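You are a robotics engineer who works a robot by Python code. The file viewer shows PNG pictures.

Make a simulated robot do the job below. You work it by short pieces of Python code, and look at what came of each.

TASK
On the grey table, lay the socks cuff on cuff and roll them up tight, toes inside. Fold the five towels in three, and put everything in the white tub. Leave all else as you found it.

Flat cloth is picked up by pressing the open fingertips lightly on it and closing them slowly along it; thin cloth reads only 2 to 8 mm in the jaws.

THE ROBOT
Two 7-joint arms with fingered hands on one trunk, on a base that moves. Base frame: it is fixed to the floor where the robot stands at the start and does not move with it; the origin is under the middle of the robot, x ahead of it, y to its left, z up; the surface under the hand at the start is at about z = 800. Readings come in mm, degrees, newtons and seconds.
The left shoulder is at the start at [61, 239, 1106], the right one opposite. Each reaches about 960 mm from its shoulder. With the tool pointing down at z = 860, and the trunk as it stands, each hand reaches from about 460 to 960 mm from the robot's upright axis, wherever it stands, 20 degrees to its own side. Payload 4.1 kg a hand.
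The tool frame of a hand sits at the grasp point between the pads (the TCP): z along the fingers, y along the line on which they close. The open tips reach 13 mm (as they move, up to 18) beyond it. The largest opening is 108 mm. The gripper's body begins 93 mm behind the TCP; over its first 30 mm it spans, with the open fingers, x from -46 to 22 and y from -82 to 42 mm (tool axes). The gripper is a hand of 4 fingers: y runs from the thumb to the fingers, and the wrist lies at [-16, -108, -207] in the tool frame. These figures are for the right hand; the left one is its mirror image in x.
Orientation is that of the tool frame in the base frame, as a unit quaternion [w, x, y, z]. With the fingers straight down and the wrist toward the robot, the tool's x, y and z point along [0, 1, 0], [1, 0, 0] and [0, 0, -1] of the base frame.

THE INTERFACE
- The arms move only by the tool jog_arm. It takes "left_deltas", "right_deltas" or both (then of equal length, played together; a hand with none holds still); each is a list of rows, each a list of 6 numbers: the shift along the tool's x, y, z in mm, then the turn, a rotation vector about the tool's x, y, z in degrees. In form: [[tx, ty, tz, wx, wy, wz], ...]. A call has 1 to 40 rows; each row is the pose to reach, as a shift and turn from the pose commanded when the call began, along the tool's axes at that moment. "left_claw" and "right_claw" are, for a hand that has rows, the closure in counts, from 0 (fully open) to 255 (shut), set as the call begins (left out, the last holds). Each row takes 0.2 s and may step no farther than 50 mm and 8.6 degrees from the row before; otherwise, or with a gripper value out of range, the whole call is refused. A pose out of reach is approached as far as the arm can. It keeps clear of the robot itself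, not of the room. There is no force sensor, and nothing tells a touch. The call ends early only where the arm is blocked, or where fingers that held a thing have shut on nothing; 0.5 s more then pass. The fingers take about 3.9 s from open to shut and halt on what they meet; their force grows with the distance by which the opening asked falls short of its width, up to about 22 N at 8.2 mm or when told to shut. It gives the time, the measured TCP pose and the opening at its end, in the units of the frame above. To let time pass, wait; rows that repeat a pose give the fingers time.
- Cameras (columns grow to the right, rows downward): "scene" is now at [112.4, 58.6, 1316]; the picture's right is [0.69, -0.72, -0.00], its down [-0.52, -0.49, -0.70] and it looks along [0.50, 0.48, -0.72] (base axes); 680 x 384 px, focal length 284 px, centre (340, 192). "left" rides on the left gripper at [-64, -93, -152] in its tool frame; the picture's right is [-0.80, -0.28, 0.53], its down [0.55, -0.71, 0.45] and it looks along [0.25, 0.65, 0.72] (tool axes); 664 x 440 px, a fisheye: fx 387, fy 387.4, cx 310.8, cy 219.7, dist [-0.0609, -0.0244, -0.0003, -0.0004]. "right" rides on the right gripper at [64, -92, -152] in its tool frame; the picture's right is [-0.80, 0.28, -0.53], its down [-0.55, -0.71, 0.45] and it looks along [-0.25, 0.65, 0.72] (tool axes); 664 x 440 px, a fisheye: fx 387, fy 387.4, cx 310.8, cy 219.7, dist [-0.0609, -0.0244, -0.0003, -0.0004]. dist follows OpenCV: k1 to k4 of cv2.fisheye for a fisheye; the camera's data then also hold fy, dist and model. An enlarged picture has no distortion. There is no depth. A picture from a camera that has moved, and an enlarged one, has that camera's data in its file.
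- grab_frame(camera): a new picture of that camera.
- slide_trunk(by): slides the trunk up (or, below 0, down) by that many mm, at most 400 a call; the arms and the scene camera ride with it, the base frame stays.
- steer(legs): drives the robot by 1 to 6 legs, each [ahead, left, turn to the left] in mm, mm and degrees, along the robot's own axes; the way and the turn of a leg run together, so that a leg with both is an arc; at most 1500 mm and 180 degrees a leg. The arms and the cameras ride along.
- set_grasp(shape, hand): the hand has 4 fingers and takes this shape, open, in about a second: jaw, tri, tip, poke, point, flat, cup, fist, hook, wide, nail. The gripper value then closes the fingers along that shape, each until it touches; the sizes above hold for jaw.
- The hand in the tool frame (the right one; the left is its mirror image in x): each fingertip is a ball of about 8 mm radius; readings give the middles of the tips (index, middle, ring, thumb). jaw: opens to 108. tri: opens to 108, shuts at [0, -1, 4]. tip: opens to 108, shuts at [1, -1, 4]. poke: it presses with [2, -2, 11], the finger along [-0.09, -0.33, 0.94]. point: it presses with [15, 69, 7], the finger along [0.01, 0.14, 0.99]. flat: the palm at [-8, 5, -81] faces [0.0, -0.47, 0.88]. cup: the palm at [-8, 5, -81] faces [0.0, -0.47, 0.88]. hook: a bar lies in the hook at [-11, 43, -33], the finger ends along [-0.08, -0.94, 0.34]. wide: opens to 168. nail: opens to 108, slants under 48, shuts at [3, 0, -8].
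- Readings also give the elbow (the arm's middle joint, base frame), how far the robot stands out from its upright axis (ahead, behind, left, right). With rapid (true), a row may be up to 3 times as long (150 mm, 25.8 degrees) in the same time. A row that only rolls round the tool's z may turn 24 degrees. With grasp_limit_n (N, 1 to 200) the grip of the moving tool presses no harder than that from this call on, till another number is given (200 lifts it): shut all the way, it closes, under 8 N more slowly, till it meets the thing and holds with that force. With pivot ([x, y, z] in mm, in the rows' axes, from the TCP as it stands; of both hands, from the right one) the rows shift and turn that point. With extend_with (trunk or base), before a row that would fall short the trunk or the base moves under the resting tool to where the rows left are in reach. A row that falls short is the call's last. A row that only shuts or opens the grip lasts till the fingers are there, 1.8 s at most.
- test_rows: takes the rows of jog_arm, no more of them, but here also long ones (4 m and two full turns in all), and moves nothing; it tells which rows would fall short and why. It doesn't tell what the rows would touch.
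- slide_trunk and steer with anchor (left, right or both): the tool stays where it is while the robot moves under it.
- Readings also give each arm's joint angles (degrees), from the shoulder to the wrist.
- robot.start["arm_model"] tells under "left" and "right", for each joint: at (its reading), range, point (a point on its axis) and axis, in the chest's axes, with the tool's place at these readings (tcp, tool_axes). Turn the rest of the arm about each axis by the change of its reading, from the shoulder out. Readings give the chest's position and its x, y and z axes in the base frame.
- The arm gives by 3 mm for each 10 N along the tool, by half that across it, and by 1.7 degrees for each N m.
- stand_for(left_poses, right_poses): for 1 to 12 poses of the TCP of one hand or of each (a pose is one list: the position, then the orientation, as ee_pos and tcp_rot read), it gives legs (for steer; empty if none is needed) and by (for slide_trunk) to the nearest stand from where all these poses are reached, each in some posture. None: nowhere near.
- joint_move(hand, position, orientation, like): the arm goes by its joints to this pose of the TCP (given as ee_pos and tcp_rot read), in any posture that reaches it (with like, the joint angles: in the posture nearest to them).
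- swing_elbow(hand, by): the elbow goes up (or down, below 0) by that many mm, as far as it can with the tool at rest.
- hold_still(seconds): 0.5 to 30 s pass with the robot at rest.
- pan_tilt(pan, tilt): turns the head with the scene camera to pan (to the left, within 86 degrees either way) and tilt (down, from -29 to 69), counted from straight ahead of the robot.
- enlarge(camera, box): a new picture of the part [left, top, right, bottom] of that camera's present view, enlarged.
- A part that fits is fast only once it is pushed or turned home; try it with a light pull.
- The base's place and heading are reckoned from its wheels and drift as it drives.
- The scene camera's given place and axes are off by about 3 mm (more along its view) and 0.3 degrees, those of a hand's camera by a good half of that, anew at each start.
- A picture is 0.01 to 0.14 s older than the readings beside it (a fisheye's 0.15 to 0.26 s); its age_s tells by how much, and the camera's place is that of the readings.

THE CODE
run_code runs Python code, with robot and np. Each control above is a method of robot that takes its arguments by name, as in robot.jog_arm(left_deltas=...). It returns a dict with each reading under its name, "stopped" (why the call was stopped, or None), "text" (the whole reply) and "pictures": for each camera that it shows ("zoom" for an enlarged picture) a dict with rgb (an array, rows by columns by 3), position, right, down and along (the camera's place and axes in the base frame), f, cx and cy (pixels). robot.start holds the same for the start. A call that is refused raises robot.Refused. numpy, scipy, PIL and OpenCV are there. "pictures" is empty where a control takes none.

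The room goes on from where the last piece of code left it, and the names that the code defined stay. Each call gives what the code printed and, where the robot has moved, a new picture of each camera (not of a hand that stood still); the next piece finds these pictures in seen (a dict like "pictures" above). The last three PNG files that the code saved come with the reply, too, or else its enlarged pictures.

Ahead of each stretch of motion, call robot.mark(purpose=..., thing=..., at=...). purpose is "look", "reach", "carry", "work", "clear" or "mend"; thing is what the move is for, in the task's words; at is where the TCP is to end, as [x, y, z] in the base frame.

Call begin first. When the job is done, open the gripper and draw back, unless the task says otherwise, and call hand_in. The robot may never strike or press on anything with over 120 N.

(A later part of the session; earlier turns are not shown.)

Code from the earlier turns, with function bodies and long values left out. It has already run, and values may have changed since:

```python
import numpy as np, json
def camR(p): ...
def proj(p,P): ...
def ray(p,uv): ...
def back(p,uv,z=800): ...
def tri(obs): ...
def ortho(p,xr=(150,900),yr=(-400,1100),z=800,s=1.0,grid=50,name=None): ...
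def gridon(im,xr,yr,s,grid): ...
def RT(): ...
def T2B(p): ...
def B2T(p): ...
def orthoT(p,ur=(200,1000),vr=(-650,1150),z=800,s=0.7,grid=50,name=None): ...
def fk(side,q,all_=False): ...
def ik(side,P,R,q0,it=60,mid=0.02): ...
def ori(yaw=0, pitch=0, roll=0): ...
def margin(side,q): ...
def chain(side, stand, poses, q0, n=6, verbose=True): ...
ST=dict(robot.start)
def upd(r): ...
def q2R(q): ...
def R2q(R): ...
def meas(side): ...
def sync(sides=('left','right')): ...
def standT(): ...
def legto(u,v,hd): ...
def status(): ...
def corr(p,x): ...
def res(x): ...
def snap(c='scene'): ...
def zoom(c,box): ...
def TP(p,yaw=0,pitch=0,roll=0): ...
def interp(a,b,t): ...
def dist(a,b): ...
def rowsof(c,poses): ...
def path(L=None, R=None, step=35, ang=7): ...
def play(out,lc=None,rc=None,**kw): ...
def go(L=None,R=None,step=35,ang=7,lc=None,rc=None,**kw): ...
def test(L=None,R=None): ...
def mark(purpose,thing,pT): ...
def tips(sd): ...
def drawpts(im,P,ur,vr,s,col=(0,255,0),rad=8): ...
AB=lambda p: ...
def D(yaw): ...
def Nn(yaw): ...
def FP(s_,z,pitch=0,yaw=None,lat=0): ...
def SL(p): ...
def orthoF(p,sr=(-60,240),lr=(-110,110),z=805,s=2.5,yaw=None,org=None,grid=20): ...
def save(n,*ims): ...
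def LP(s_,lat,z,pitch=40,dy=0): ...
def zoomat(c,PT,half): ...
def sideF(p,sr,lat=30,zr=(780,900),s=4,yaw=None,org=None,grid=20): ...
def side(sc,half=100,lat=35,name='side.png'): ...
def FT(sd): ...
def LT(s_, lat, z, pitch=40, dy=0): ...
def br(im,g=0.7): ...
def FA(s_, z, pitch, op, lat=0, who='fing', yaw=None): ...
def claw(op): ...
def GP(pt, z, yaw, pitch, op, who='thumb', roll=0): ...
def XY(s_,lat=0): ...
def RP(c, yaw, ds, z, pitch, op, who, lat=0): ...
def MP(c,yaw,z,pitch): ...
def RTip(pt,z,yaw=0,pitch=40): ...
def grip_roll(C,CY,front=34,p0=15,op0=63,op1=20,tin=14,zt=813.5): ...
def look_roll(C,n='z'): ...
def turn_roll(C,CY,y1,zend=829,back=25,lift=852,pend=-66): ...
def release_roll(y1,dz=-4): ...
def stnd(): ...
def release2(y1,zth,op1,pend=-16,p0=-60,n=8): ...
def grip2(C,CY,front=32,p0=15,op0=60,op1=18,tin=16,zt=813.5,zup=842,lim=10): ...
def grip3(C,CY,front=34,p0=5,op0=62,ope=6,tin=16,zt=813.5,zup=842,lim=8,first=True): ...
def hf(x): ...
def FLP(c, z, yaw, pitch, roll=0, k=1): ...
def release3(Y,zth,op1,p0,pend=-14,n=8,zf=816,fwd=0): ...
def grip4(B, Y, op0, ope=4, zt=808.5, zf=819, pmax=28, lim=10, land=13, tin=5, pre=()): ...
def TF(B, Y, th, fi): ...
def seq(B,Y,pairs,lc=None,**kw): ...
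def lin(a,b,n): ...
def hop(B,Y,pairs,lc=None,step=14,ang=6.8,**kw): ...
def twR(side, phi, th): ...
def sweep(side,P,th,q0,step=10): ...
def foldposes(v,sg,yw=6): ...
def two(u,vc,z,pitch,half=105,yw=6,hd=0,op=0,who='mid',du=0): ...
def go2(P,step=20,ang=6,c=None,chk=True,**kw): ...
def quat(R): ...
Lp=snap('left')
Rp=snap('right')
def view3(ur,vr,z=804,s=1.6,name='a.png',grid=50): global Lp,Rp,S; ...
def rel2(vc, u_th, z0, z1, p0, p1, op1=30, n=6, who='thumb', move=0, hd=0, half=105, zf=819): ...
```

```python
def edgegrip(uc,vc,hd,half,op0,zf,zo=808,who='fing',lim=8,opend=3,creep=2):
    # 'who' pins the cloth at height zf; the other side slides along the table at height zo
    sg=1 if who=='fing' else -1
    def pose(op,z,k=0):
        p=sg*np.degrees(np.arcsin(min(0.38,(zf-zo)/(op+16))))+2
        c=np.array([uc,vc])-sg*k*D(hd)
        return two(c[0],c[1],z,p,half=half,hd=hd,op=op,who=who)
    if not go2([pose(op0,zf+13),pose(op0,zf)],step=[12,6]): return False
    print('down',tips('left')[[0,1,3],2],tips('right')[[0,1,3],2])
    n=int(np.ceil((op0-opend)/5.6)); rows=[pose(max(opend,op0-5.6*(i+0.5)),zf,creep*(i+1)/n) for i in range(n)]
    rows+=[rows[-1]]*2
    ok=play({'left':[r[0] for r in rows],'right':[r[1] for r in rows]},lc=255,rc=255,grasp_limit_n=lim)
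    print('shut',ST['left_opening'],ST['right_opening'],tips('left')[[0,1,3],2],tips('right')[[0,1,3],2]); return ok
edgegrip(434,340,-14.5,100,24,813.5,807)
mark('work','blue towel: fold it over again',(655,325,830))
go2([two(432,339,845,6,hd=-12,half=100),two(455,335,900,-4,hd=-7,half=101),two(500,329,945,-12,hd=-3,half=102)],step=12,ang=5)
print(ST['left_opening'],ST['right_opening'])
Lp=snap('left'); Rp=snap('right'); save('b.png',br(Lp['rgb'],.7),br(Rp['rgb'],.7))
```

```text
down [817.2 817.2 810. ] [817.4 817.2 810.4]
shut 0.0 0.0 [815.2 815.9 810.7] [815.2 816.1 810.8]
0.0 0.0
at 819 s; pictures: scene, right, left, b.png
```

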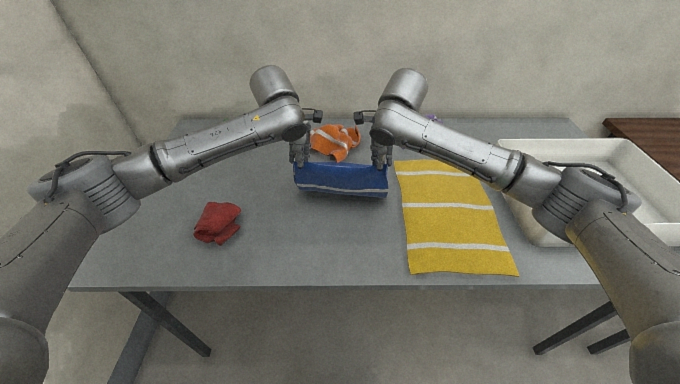

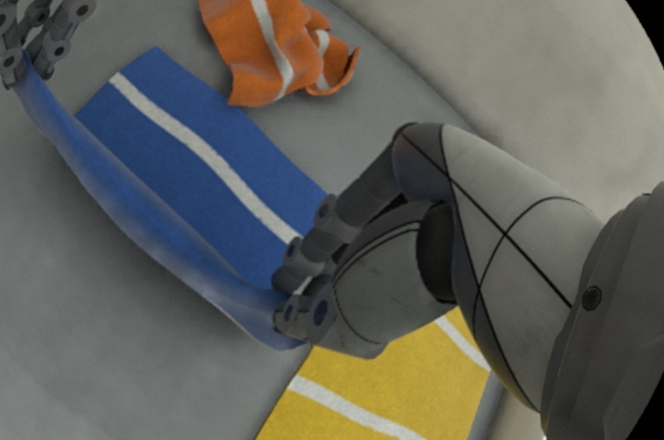

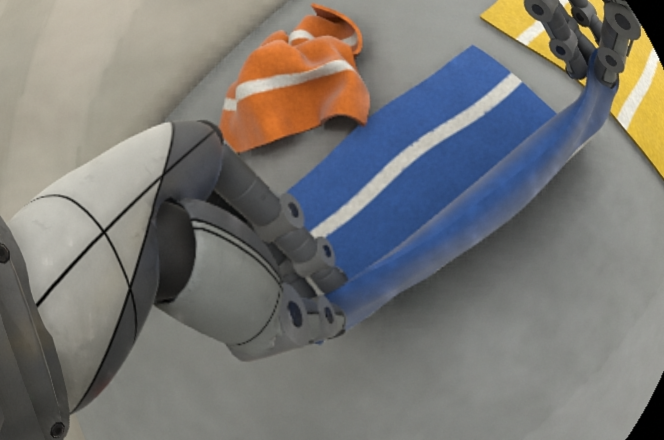

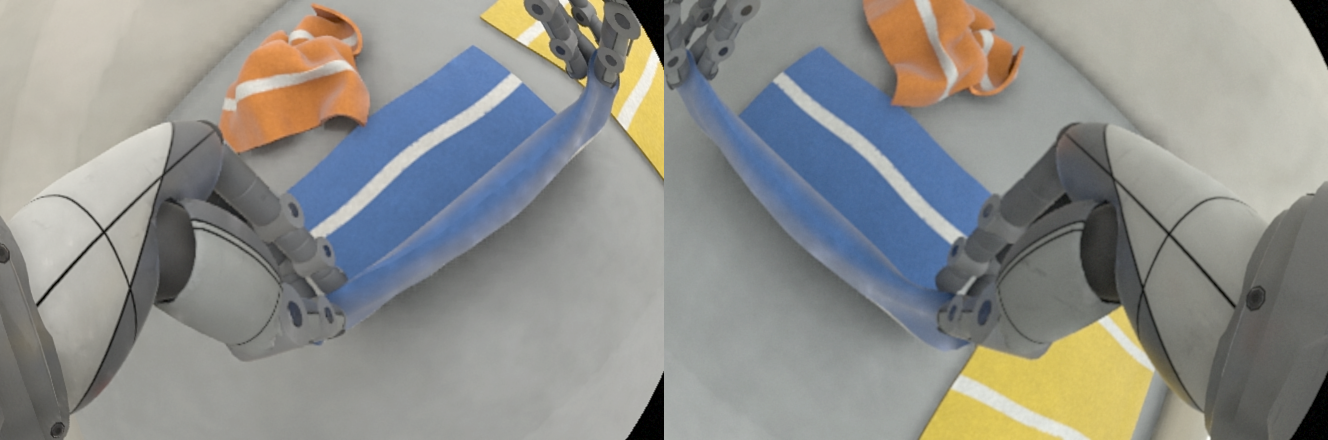

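```python
go2([two(535,326,948,-44,hd=-2,half=102)],step=12,ang=6)
view3((440,720),(170,490),z=804,s=1.8,grid=20)
save('b.png',br(zoom('left',[250,40,664,400])['rgb'],.6),br(zoom('right',[0,40,414,400])['rgb'],.6))
```

```text
at 823 s; pictures: scene, right, left, a.png, b.png
```

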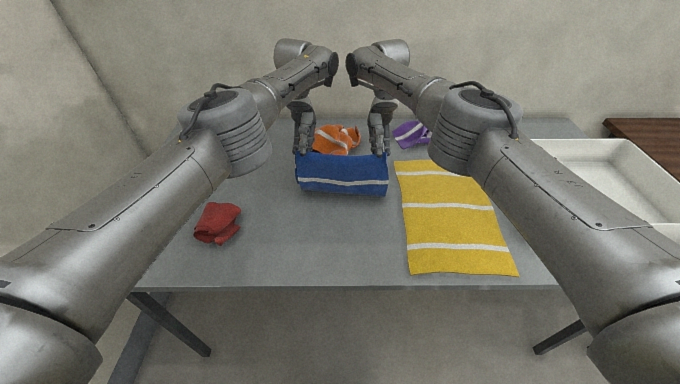

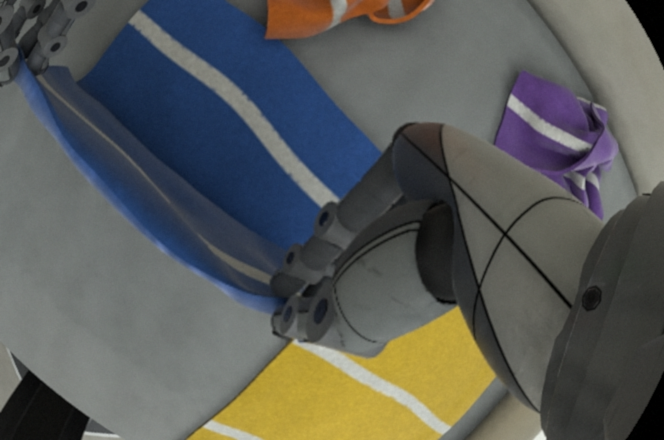

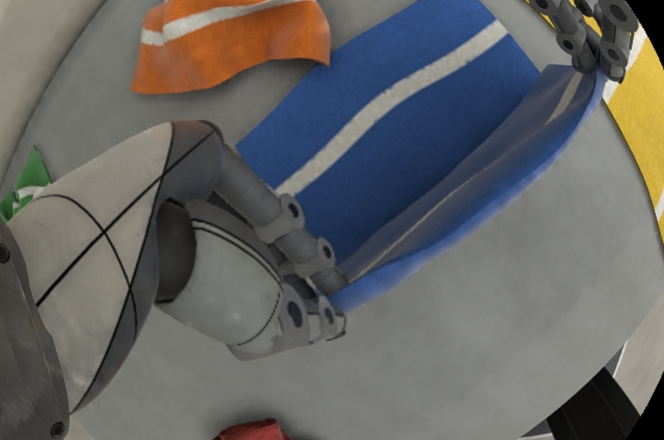

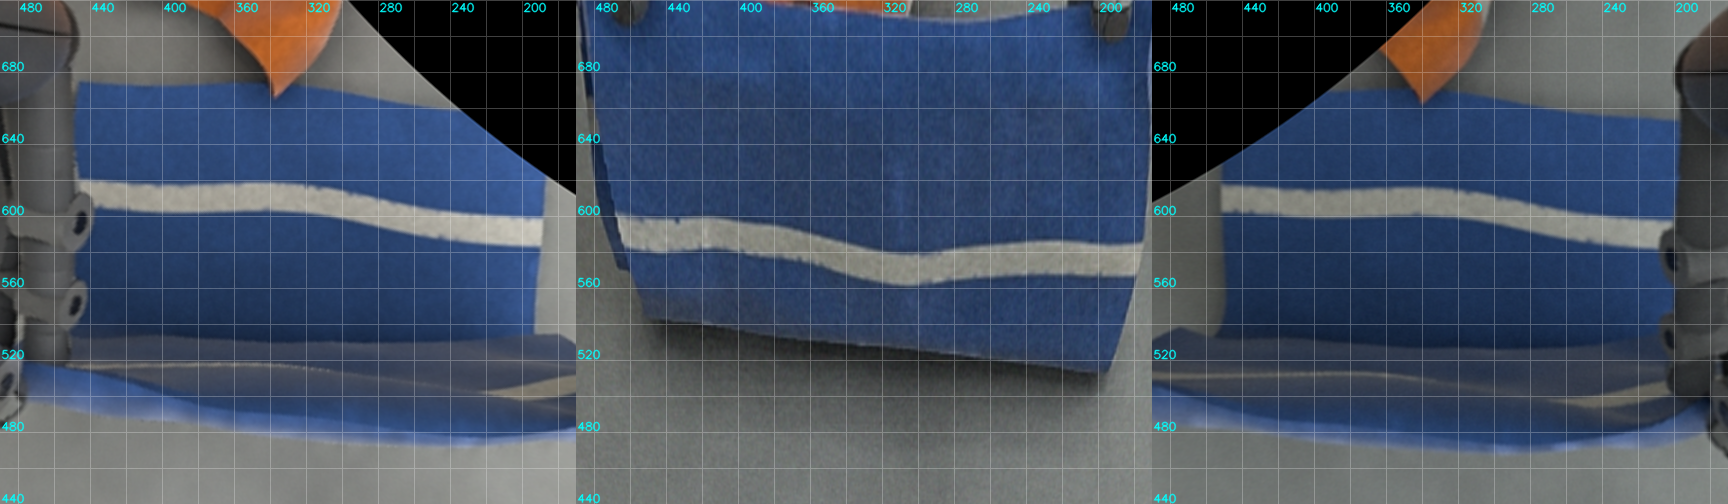

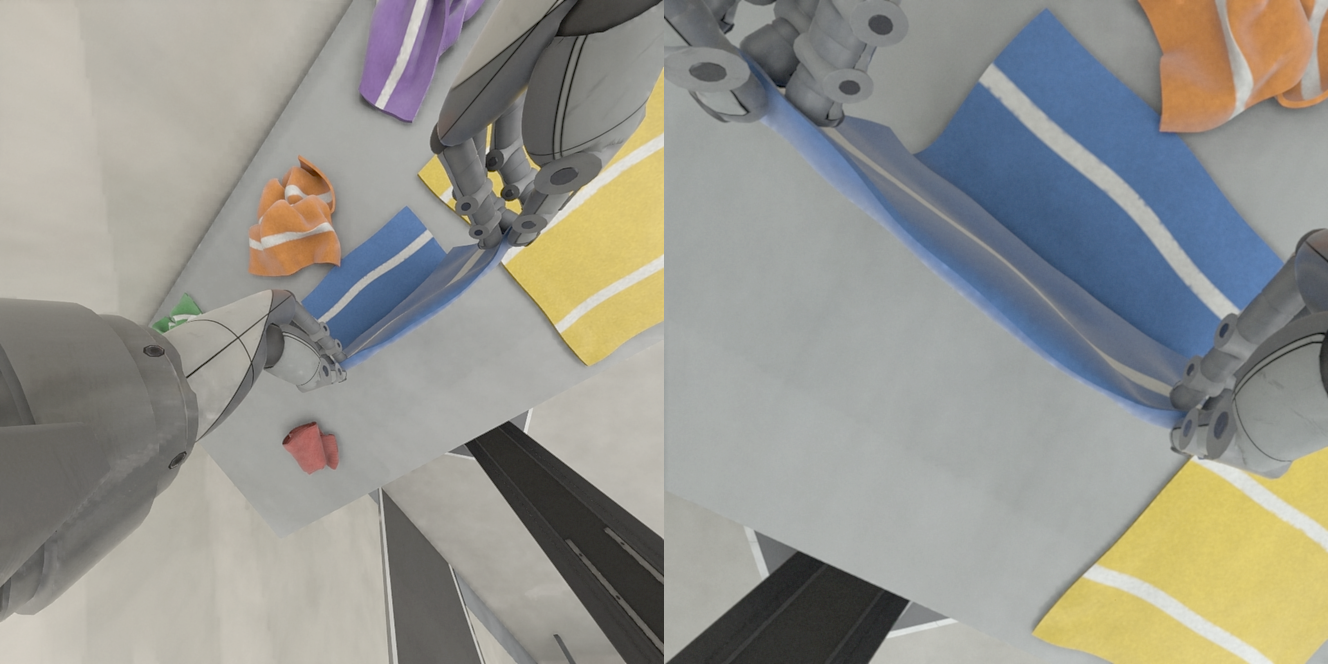

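```python
Za=zoom('left',[500,30,640,150]); Zb=zoom('right',[10,30,150,150]); Zs=zoomat('scene',(520,455,870),70); Zt=zoomat('scene',(510,205,870),70)
save('a.png',br(Za['rgb'],.6),br(Zb['rgb'],.6)); save('b.png',br(Zs['rgb'],.6),br(Zt['rgb'],.6))
print(B2T(Lp['position']),B2T(Rp['position']),tips('left'))
for z in (820,835,850,870): print(z,B2T(back(Lp,(541,66),z)),B2T(back(Rp,(68,67),z)))
```

```text
[ 569.   358.7 1124.8] [ 572.4  292.2 1122.9] [[543.3 417.2 943.5]
 [546.9 435.  942.9]
 [548.4 452.7 950.4]
 [532.6 428.  956.8]]
820 [542.2 195.9 820. ] [539.3 465.1 820. ]
835 [543.5 203.9 835. ] [541.  456.5 835. ]
850 [544.8 211.9 850. ] [542.6 447.9 850. ]
870 [546.6 222.6 870. ] [544.8 436.5 870. ]
at 824 s; pictures: a.png, b.png
```

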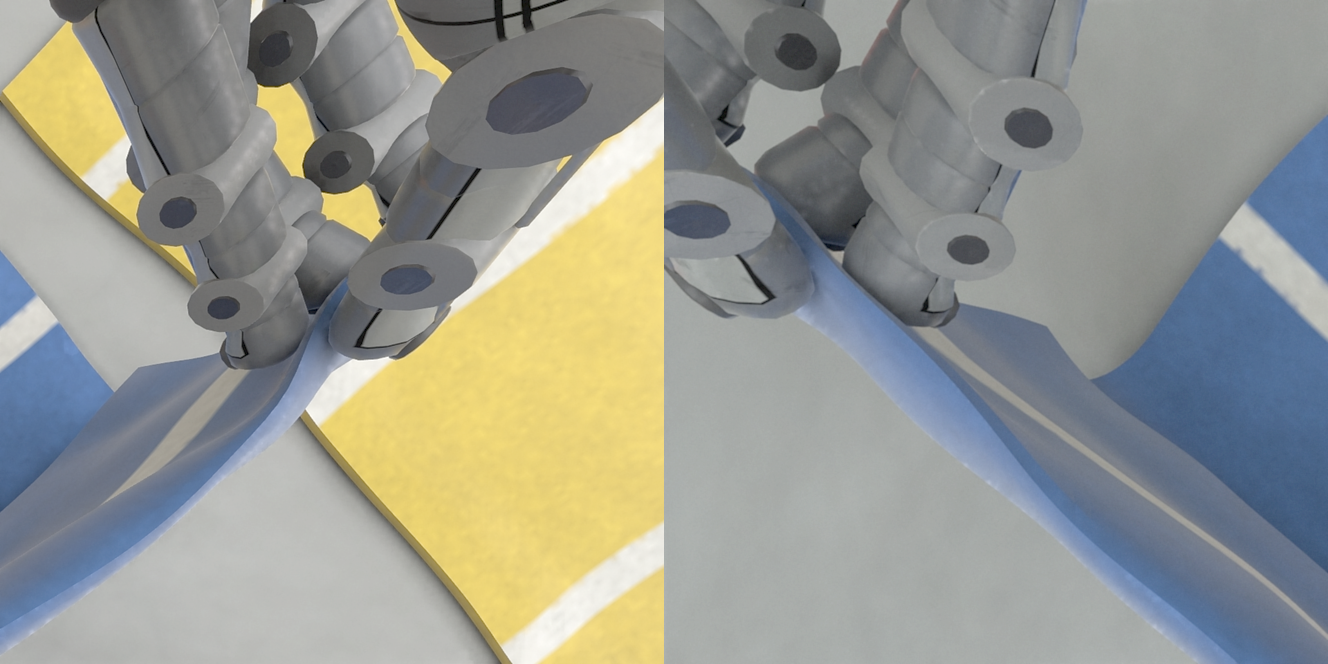

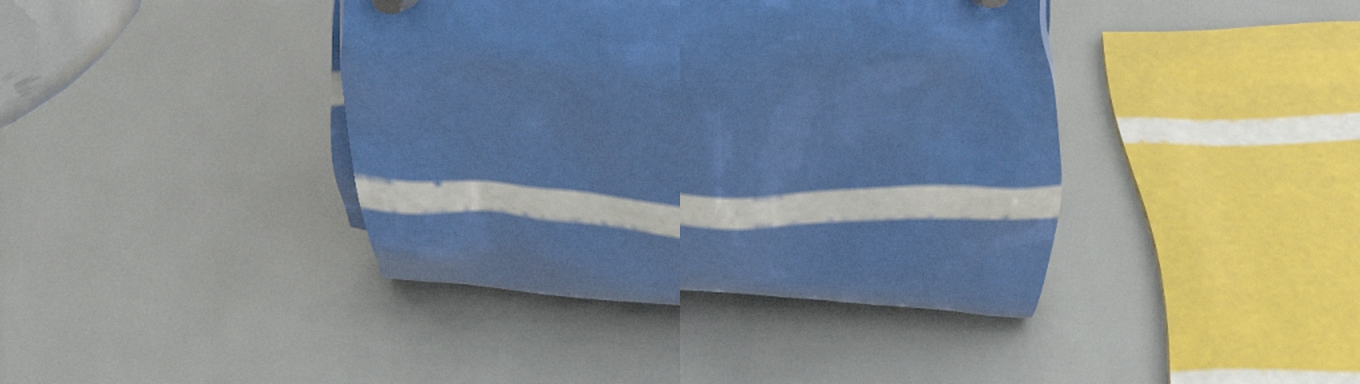

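```python
go2([two(580,323,935,-44,hd=-3,half=102),two(620,320,900,-44,hd=-4,half=102),two(640,319,860,-44,hd=-4.5,half=102),two(644,319,830,-44,hd=-4.5,half=102)],step=12,ang=6)
print(tips('left'),tips('right'))
view3((480,720),(170,490),z=812,s=1.8,grid=20)
save('b.png',br(Lp['rgb'],.6),br(Rp['rgb'],.6))
```

```text
left hand would fall short: row 1, 2, 3, 4 (row 1: the arm is stretched; short by 49.0 mm and 1.0 degrees; no clear posture reaches the last pose from here; it does with the base 200.0 mm ahead and 0.0 to the left; with extend_with the robot looks for a place from which the rows are in reach)
right hand would fall short: row 1, 2, 3, 4 (row 1: the arm is stretched; short by 46.0 mm and 1.0 degrees; no clear posture reaches the last pose from here; it does with the base 200.0 mm ahead and 0.0 to the left; with extend_with the robot looks for a place from which the rows are in reach)
left fingertips at the last pose, as now bent (base frame): [[516.0, 575.0, 831.0], [515.0, 593.0, 829.0], [513.0, 611.0, 837.0], [503.0, 583.0, 843.0]]
right fingertips at the last pose, as now bent (base frame): [[550.0, 394.0, 827.0], [557.0, 376.0, 826.0], [561.0, 360.0, 833.0], [541.0, 382.0, 839.0]]
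[[543.3 417.2 943.5]
 [546.9 435.  942.9]
 [548.4 452.7 950.4]
 [532.6 428.  956.8]] [[537.6 233.8 943.5]
 [539.8 216.3 943.6]
 [539.7 199.2 949.3]
 [525.4 223.7 955.8]]
at 824 s; pictures: scene, a.png, b.png
```

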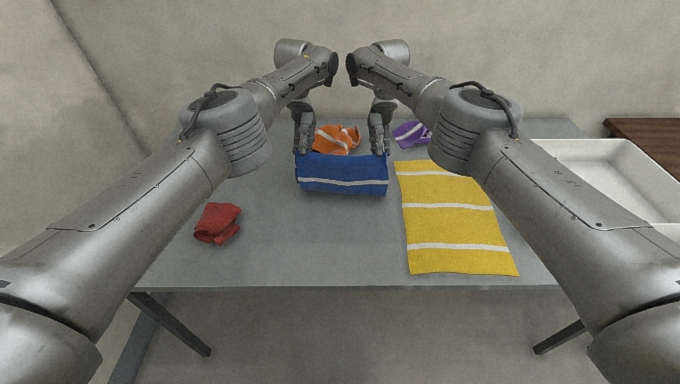

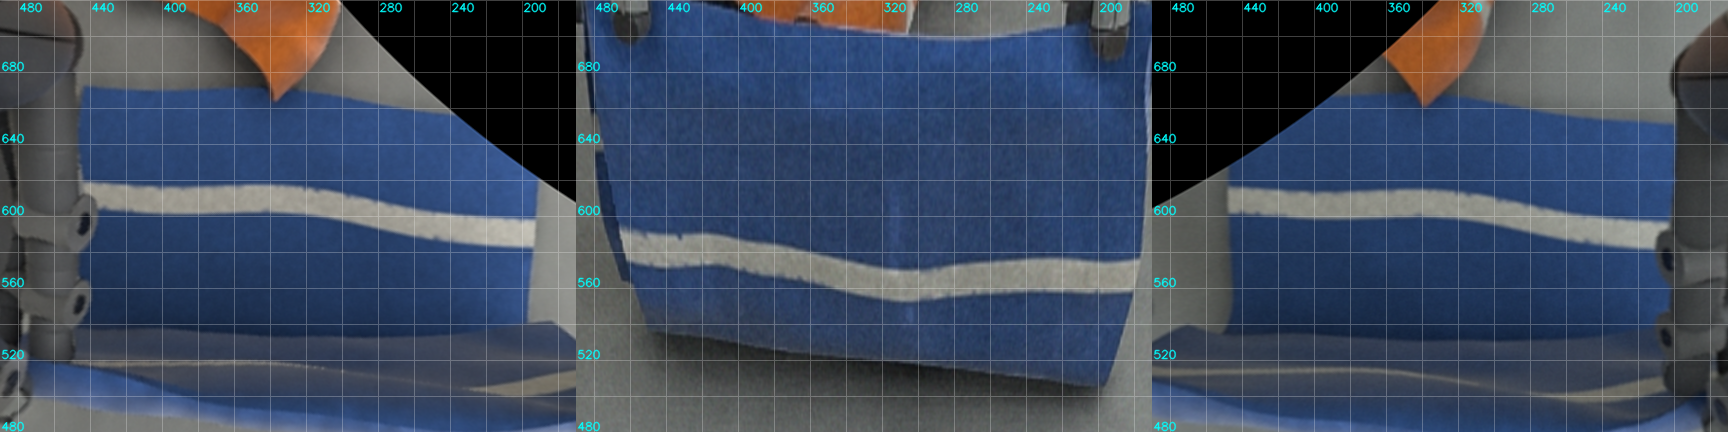

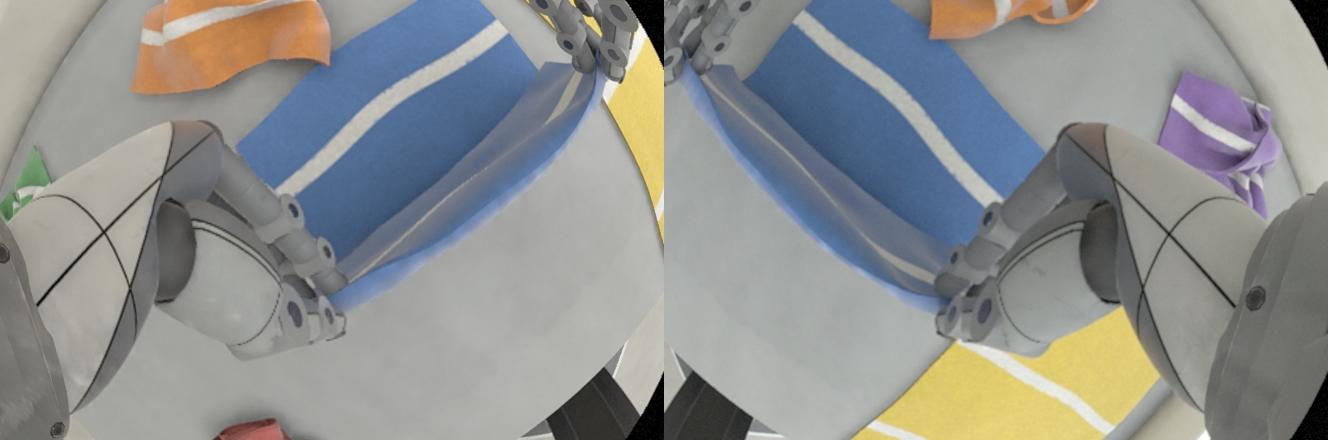

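```python
r=upd(robot.steer(legs=[[170,0,0]],anchor='both')); print(r['text'][:200]); sync(); status()
ok=go2([two(580,323,935,-42,hd=-3,half=102),two(620,320,900,-40,hd=-4,half=102),two(640,319,860,-38,hd=-4.5,half=102),two(644,319,830,-36,hd=-4.5,half=102)],step=12,ang=6)
print(tips('left'),tips('right'))
view3((480,720),(170,490),z=812,s=1.8,grid=20)
save('b.png',br(Lp['rgb'],.6),br(Rp['rgb'],.6))
```

```text
t: 826.7
left_ee_pos: [403.0, 559.4, 950.6]
left_tcp_rot: [-0.236, 0.612, 0.704, -0.272]
left_opening: 0.0
left_shape: jaw
left_fingertips: [[-8.9, 4.6, 5.3], [9.2, 5.7, 5.0], [26.9, 0.0, 0.1], [0.2, 
t 826.7 stand [-201.9  331.1   -0.4] chest z 1230.8 out [860.0, 290.0, 320.0, 320.0]
left [541.6 426.6 950.6] yaw -8 pitch -42 open 0.0 cmd-err [0. 0. 0.] q [ 89.   2. -62.   2.  79. -90.   9.] elb [ 254.  439. 1219.]
right [536.3 224.7 950.7] yaw 4 pitch -44 open 0.0 cmd-err [0. 0. 0.] q [ 83.  18. -71.  38.  88. -92.  31.] elb [ 272.  105. 1208.]
left hand would fall short: row 1, 2, 3, 4 (row 1: the arm is stretched; short by 41.0 mm and 1.0 degrees; no clear posture reaches the last pose from here; it does with the base 200.0 mm ahead and 0.0 to the left; with extend_with the robot looks for a place from which the rows are in reach)
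right hand would fall short: row 1, 2, 3, 4 (row 1: the arm is stretched; short by 35.0 mm and 2.0 degrees; no clear posture reaches the last pose from here; it does with the base 200.0 mm ahead and 0.0 to the left; with extend_with the robot looks for a place from which the rows are in reach)
left fingertips at the last pose, as now bent (base frame): [[512.0, 576.0, 828.0], [512.0, 594.0, 826.0], [508.0, 611.0, 834.0], [498.0, 583.0, 838.0]]
right fingertips at the last pose, as now bent (base frame): [[548.0, 393.0, 828.0], [556.0, 376.0, 827.0], [558.0, 359.0, 833.0], [539.0, 381.0, 838.0]]
[[540.2 417.9 943.6]
 [543.7 435.6 943.1]
 [545.3 453.3 950.5]
 [529.5 428.6 956.9]] [[535.5 233.1 943.9]
 [537.4 214.4 943. ]
 [537.5 198.6 949.9]
 [524.  223.4 956.4]]
at 827 s; pictures: scene, left, a.png, b.png
```

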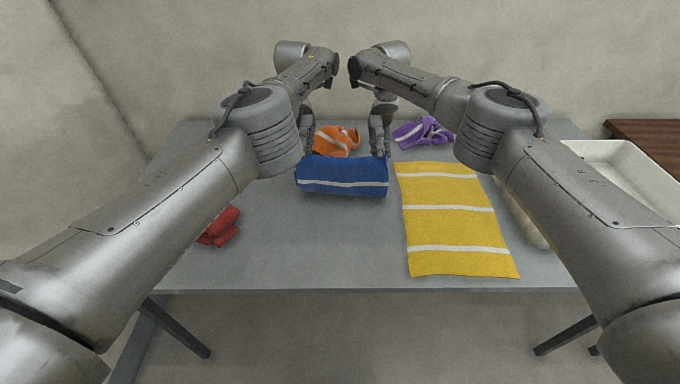

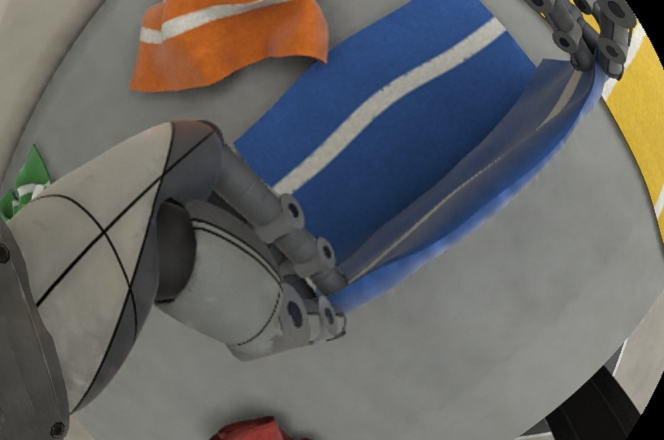

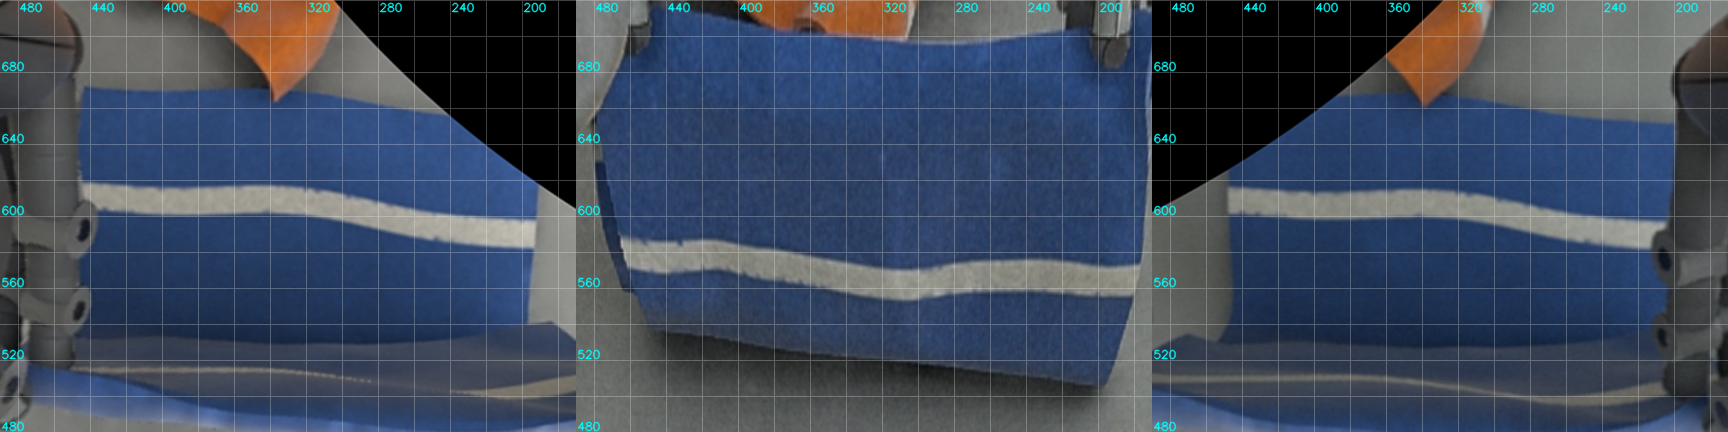

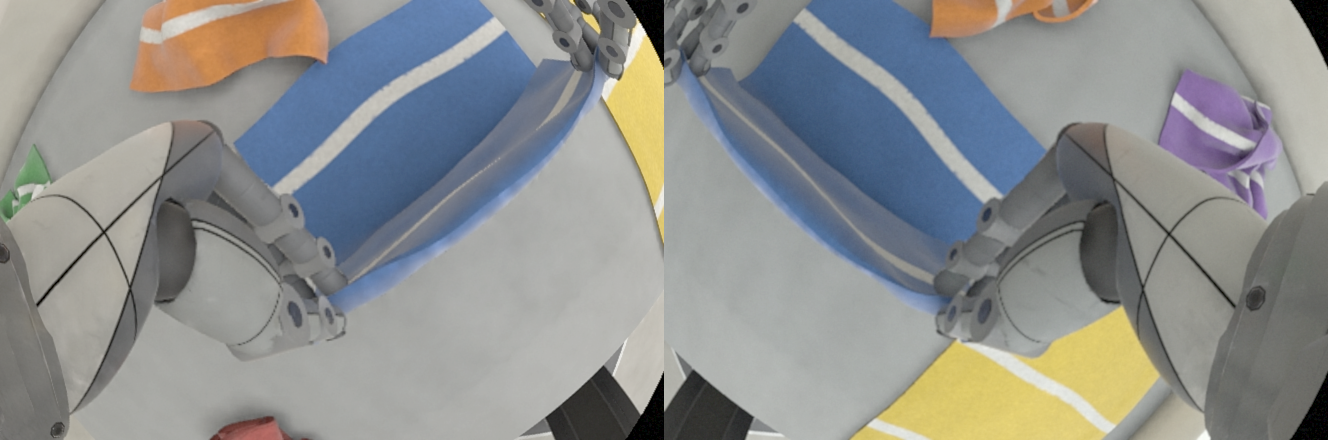

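```python
print(r['text'][-700:])
ok=go2([two(535,326,948,-22,hd=-2,half=102)],step=12,ang=5); status()
if ok:
    r=upd(robot.steer(legs=[[150,0,0]],anchor='both')); print(r['text'][-300:]); sync(); status()
```

```text
gles: [88.6, 2.0, -61.9, 2.5, 78.8, -89.5, 8.9]
left_elbow: [123.0, 492.0, 1219.0]
right_ee_pos: [453.6, 363.8, 950.7]
right_tcp_rot: [-0.213, 0.531, 0.76, -0.308]
right_opening: 0.0
right_shape: jaw
right_fingertips: [[8.5, 4.5, 5.0], [-10.3, 5.6, 5.3], [-26.1, 0.1, 1.2], [-0.4, -12.9, 4.5]]
right_joint angles: [83.0, 18.4, -70.6, 38.4, 87.8, -92.0, 30.6]
right_elbow: [232.0, 176.0, 1208.0]
trunk travel left (down, up): [-738.0, 202.0]
robot x, y, heading: [-285.3, 262.6, 15.6]
stands out: [860.0, 290.0, 320.0, 320.0]
chest position: [-277.7, 264.6, 1230.8]
chest axes: [[0.9625, 0.2711, -0.0059], [-0.2711, 0.9625, 0.0003], [0.0058, 0.0013, 1.0]]
head pan, tilt: [-0.1, 46.0]
cut short: leg 1
t 830.3 stand [-201.9  331.1   -0.4] chest z 1230.9 out [820.0, 290.0, 400.0, 430.0]
left [537.  428.4 952.3] yaw -8 pitch -22 open 0.0 cmd-err [-3.1  0.7  0.6] q [ 64.  26. -46.  77.  52. -93.  43.] elb [ 241.  646. 1110.]
right [529.4 224.4 952.3] yaw 4 pitch -22 open 0.0 cmd-err [-3.6  0.2  0.6] q [ 76.  37. -71.  82.  70. -78.  56.] elb [ 250.  -26. 1197.]
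.0, 1193.0]
trunk travel left (down, up): [-738.0, 202.0]
robot x, y, heading: [-142.1, 303.6, 15.7]
stands out: [670.0, 290.0, 460.0, 500.0]
chest position: [-136.9, 304.3, 1230.8]
chest axes: [[0.9631, 0.2692, -0.0045], [-0.2692, 0.9631, 0.0002], [0.0044, 0.0011, 1.0]]
head pan, tilt: [-0.1, 46.0]
t 834.7 stand [-52.9 331.   -0.3] chest z 1230.8 out [670.0, 290.0, 460.0, 500.0]
left [535.3 427.3 952.1] yaw -8 pitch -22 open 0.0 cmd-err [0. 0. 0.] q [  50.   33.  -44.  114.   52. -106.   61.] elb [ 338.  712. 1053.]
right [527.8 222.2 952.3] yaw 4 pitch -22 open 0.0 cmd-err [0. 0. 0.] q [ 70.  49. -72. 117.  66. -84.  79.] elb [ 358. -108. 1193.]
at 835 s; pictures: scene, right, left
```

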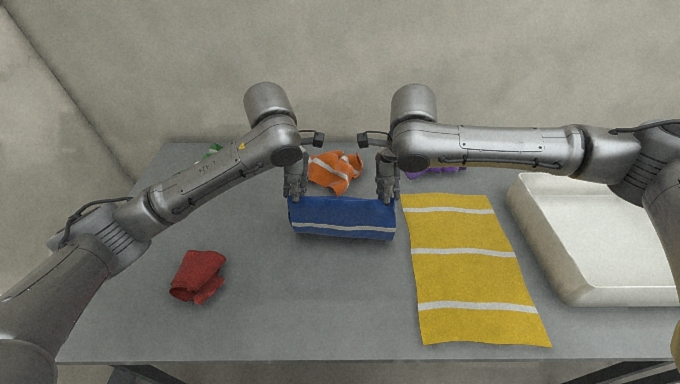

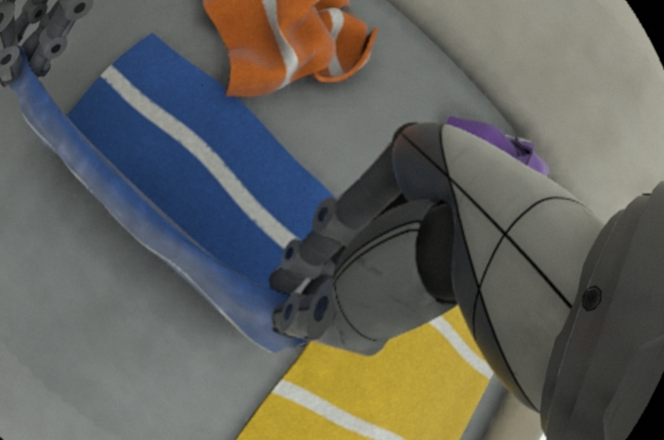

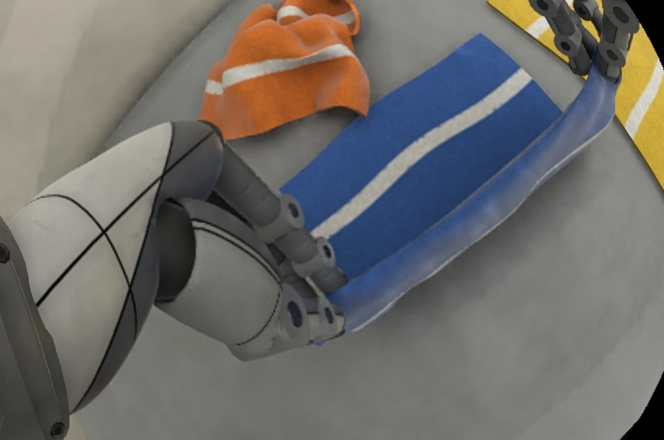

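```python
ok=go2([two(580,323,935,-27,hd=-3,half=102),two(620,320,900,-31,hd=-4,half=102),two(640,319,860,-34,hd=-4.5,half=102),two(645,319,830,-35,hd=-4.5,half=102)],step=12,ang=6)
print(tips('left'),tips('right'))
view3((480,720),(170,490),z=812,s=1.8,grid=20)
save('b.png',br(Lp['rgb'],.6),br(Rp['rgb'],.6))
```

```text
[[654.2 411.4 827. ]
 [659.4 429.  825.8]
 [660.9 446.7 833.1]
 [643.2 422.9 837.8]] [[641.1 227.6 825.6]
 [642.1 208.1 825.4]
 [640.  191.8 832. ]
 [627.1 216.9 837.1]]
at 839 s; pictures: scene, right, left, a.png, b.png
```

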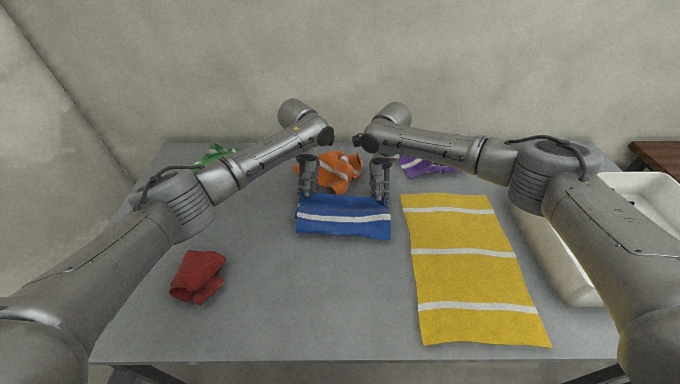

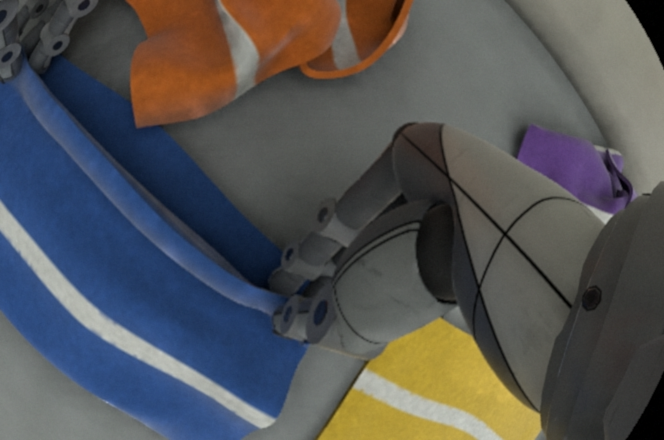

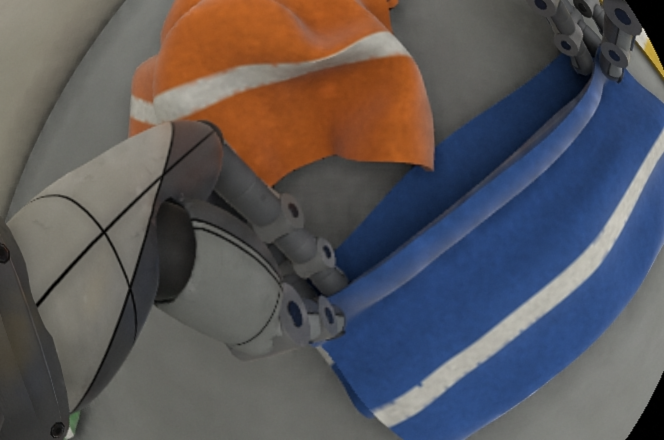

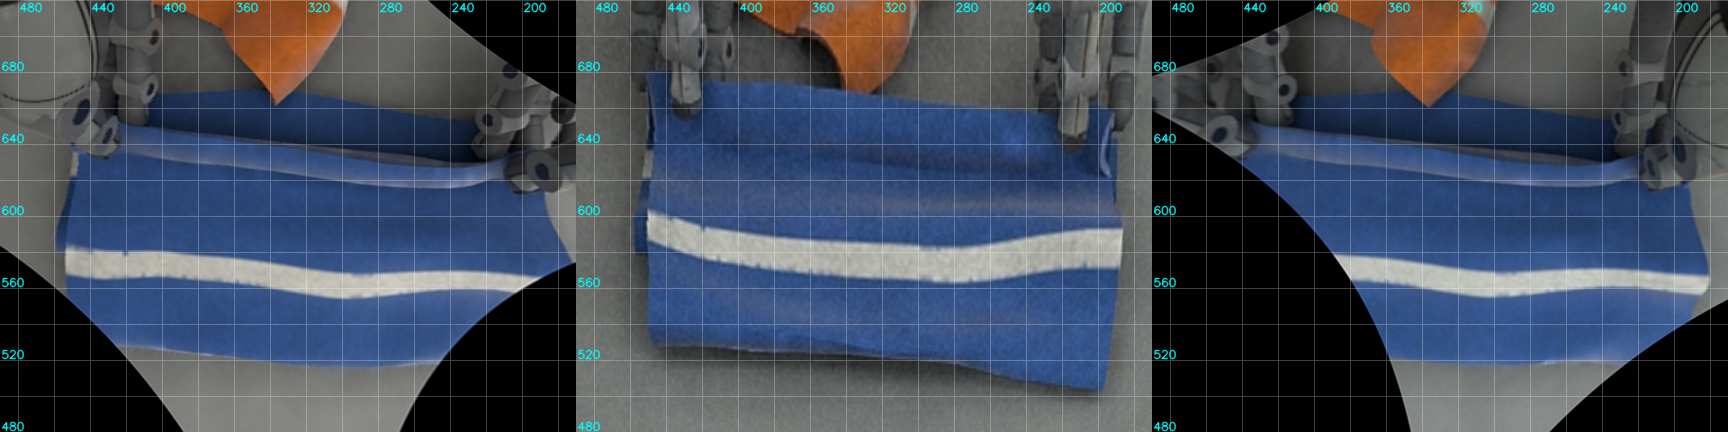

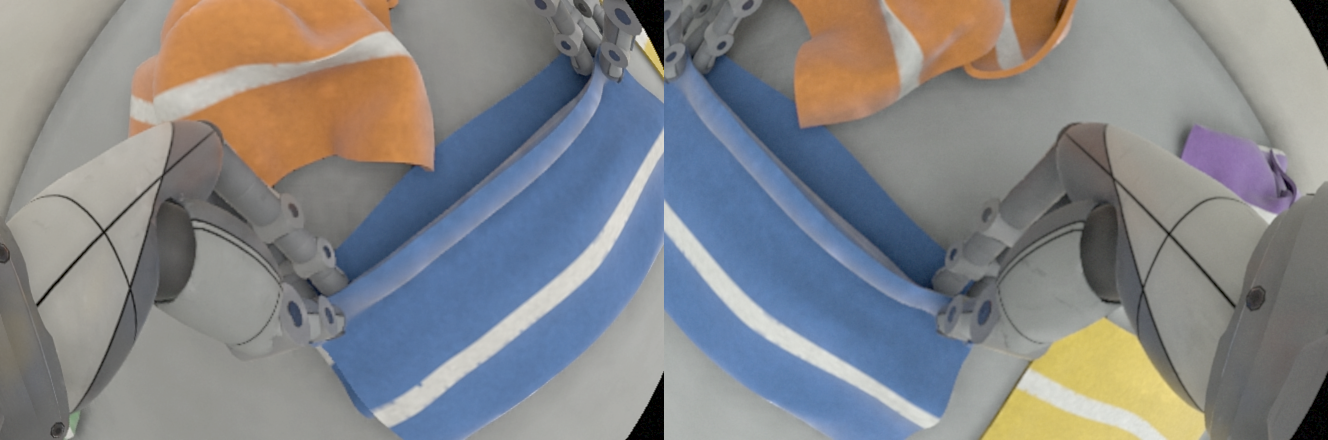

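```python
go2([two(656,318.5,827,-38,hd=-4.5,half=102)],step=6,ang=6)
rel2(319,650,832,827,-38,-10,op1=28,move=8,hd=-4.5,half=102,zf=819)
mark('reach','blue towel: folded edge',(545,326,815))
go2([two(655,319,868,-6,hd=-4.5,half=102,op=28,who='thumb'),two(548,326,880,10,hd=-5,half=102,op=28,who='fing')],step=[12,24],ang=6)
view3((480,720),(170,490),z=815,s=1.8,grid=20)
save('b.png',br(Lp['rgb'],.6),br(Rp['rgb'],.6))
```

```text
at 846 s; pictures: scene, right, left, a.png, b.png
```

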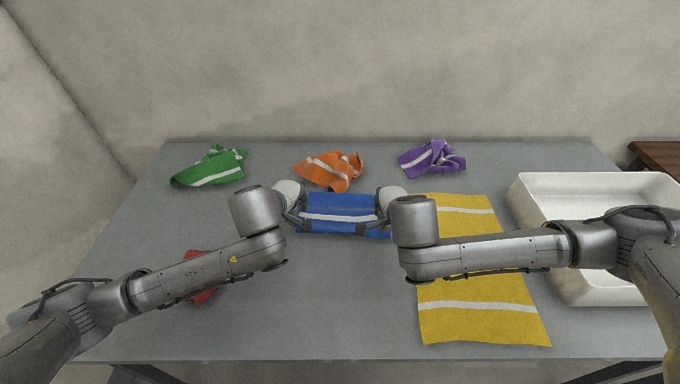

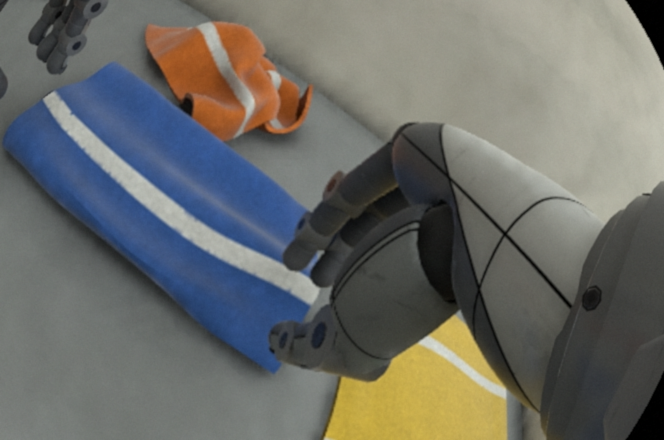

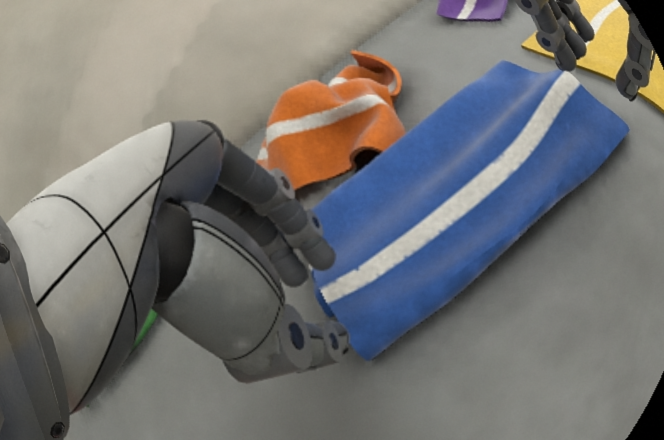

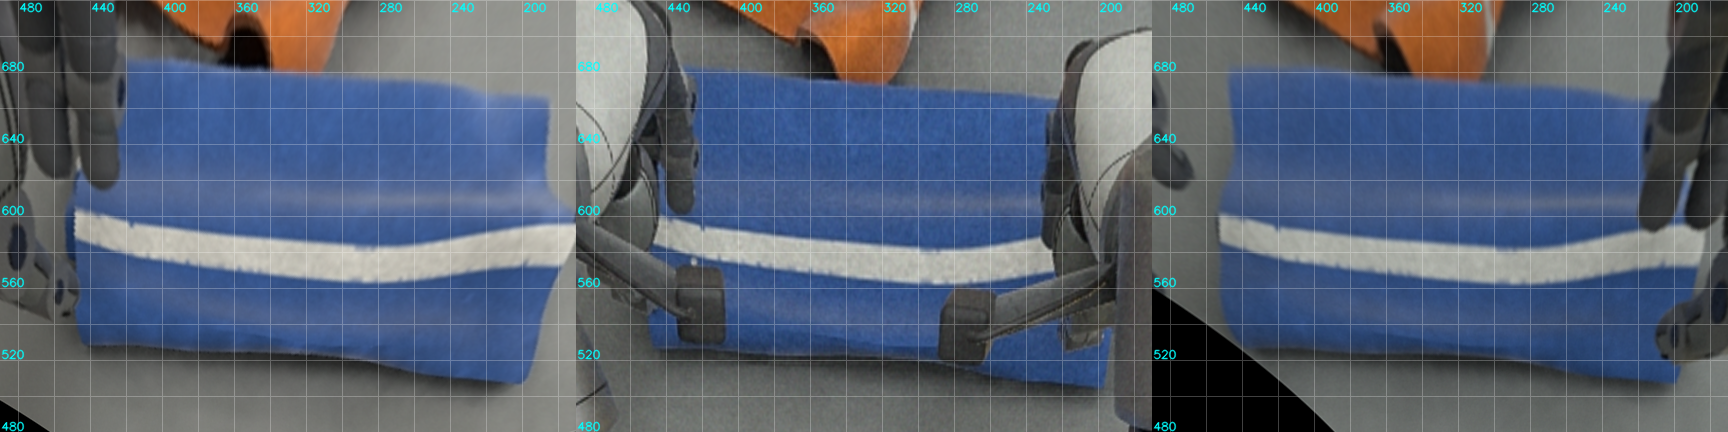

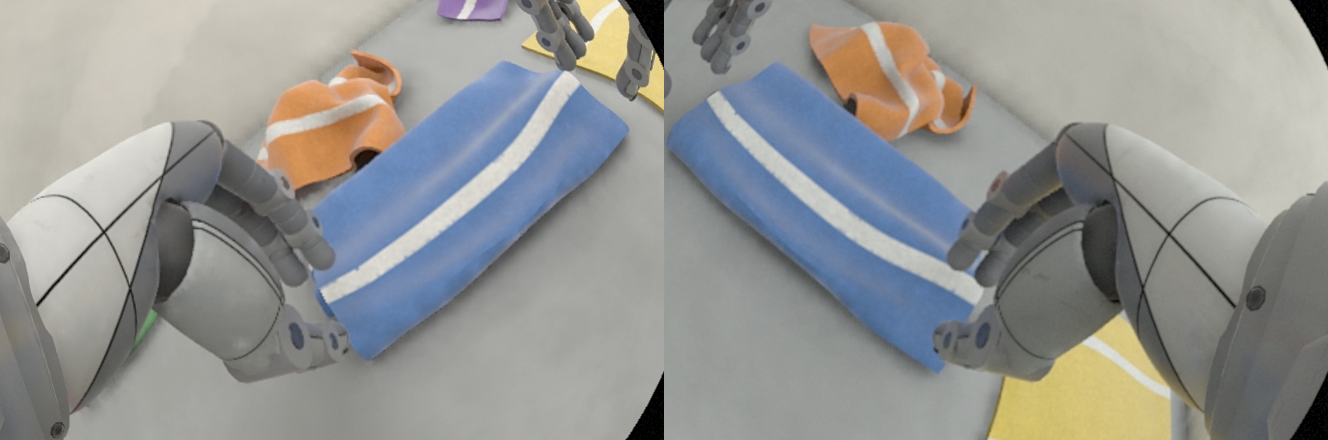

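```python
mark('reach','blue towel: far side',(650,319,815))
go2([two(625,320,865,-6,hd=-5,half=102,op=31,who='thumb'),two(638,319,845,-10,hd=-5,half=102,op=31,who='thumb')],step=20,ang=6,c=claw(31))
edgegrip(638,319,-5,102,31,816,806.5,who='thumb',lim=12)
mark('carry','blue towel',(430,-378,1080))
go2([two(643,319,845,-14,hd=-4,half=102),two(615,323,910,-8,hd=-2,half=102),two(570,328,975,-3,hd=0,half=102)],step=12,ang=5)
print(ST['left_opening'],ST['right_opening'])
Lp=snap('left'); Rp=snap('right'); save('b.png',br(Lp['rgb'],.7),br(Rp['rgb'],.7)); save('a.png',br(zoomat('scene',(570,328,900),170)['rgb'],.7))
```

```text
down [808.9 809.4 817.5] [808.8 808.6 819.1]
shut 0.0 0.0 [812.2 808.9 818.4] [811.5 809.4 818.4]
0.0 0.0
at 857 s; pictures: scene, right, left, b.png, a.png
```

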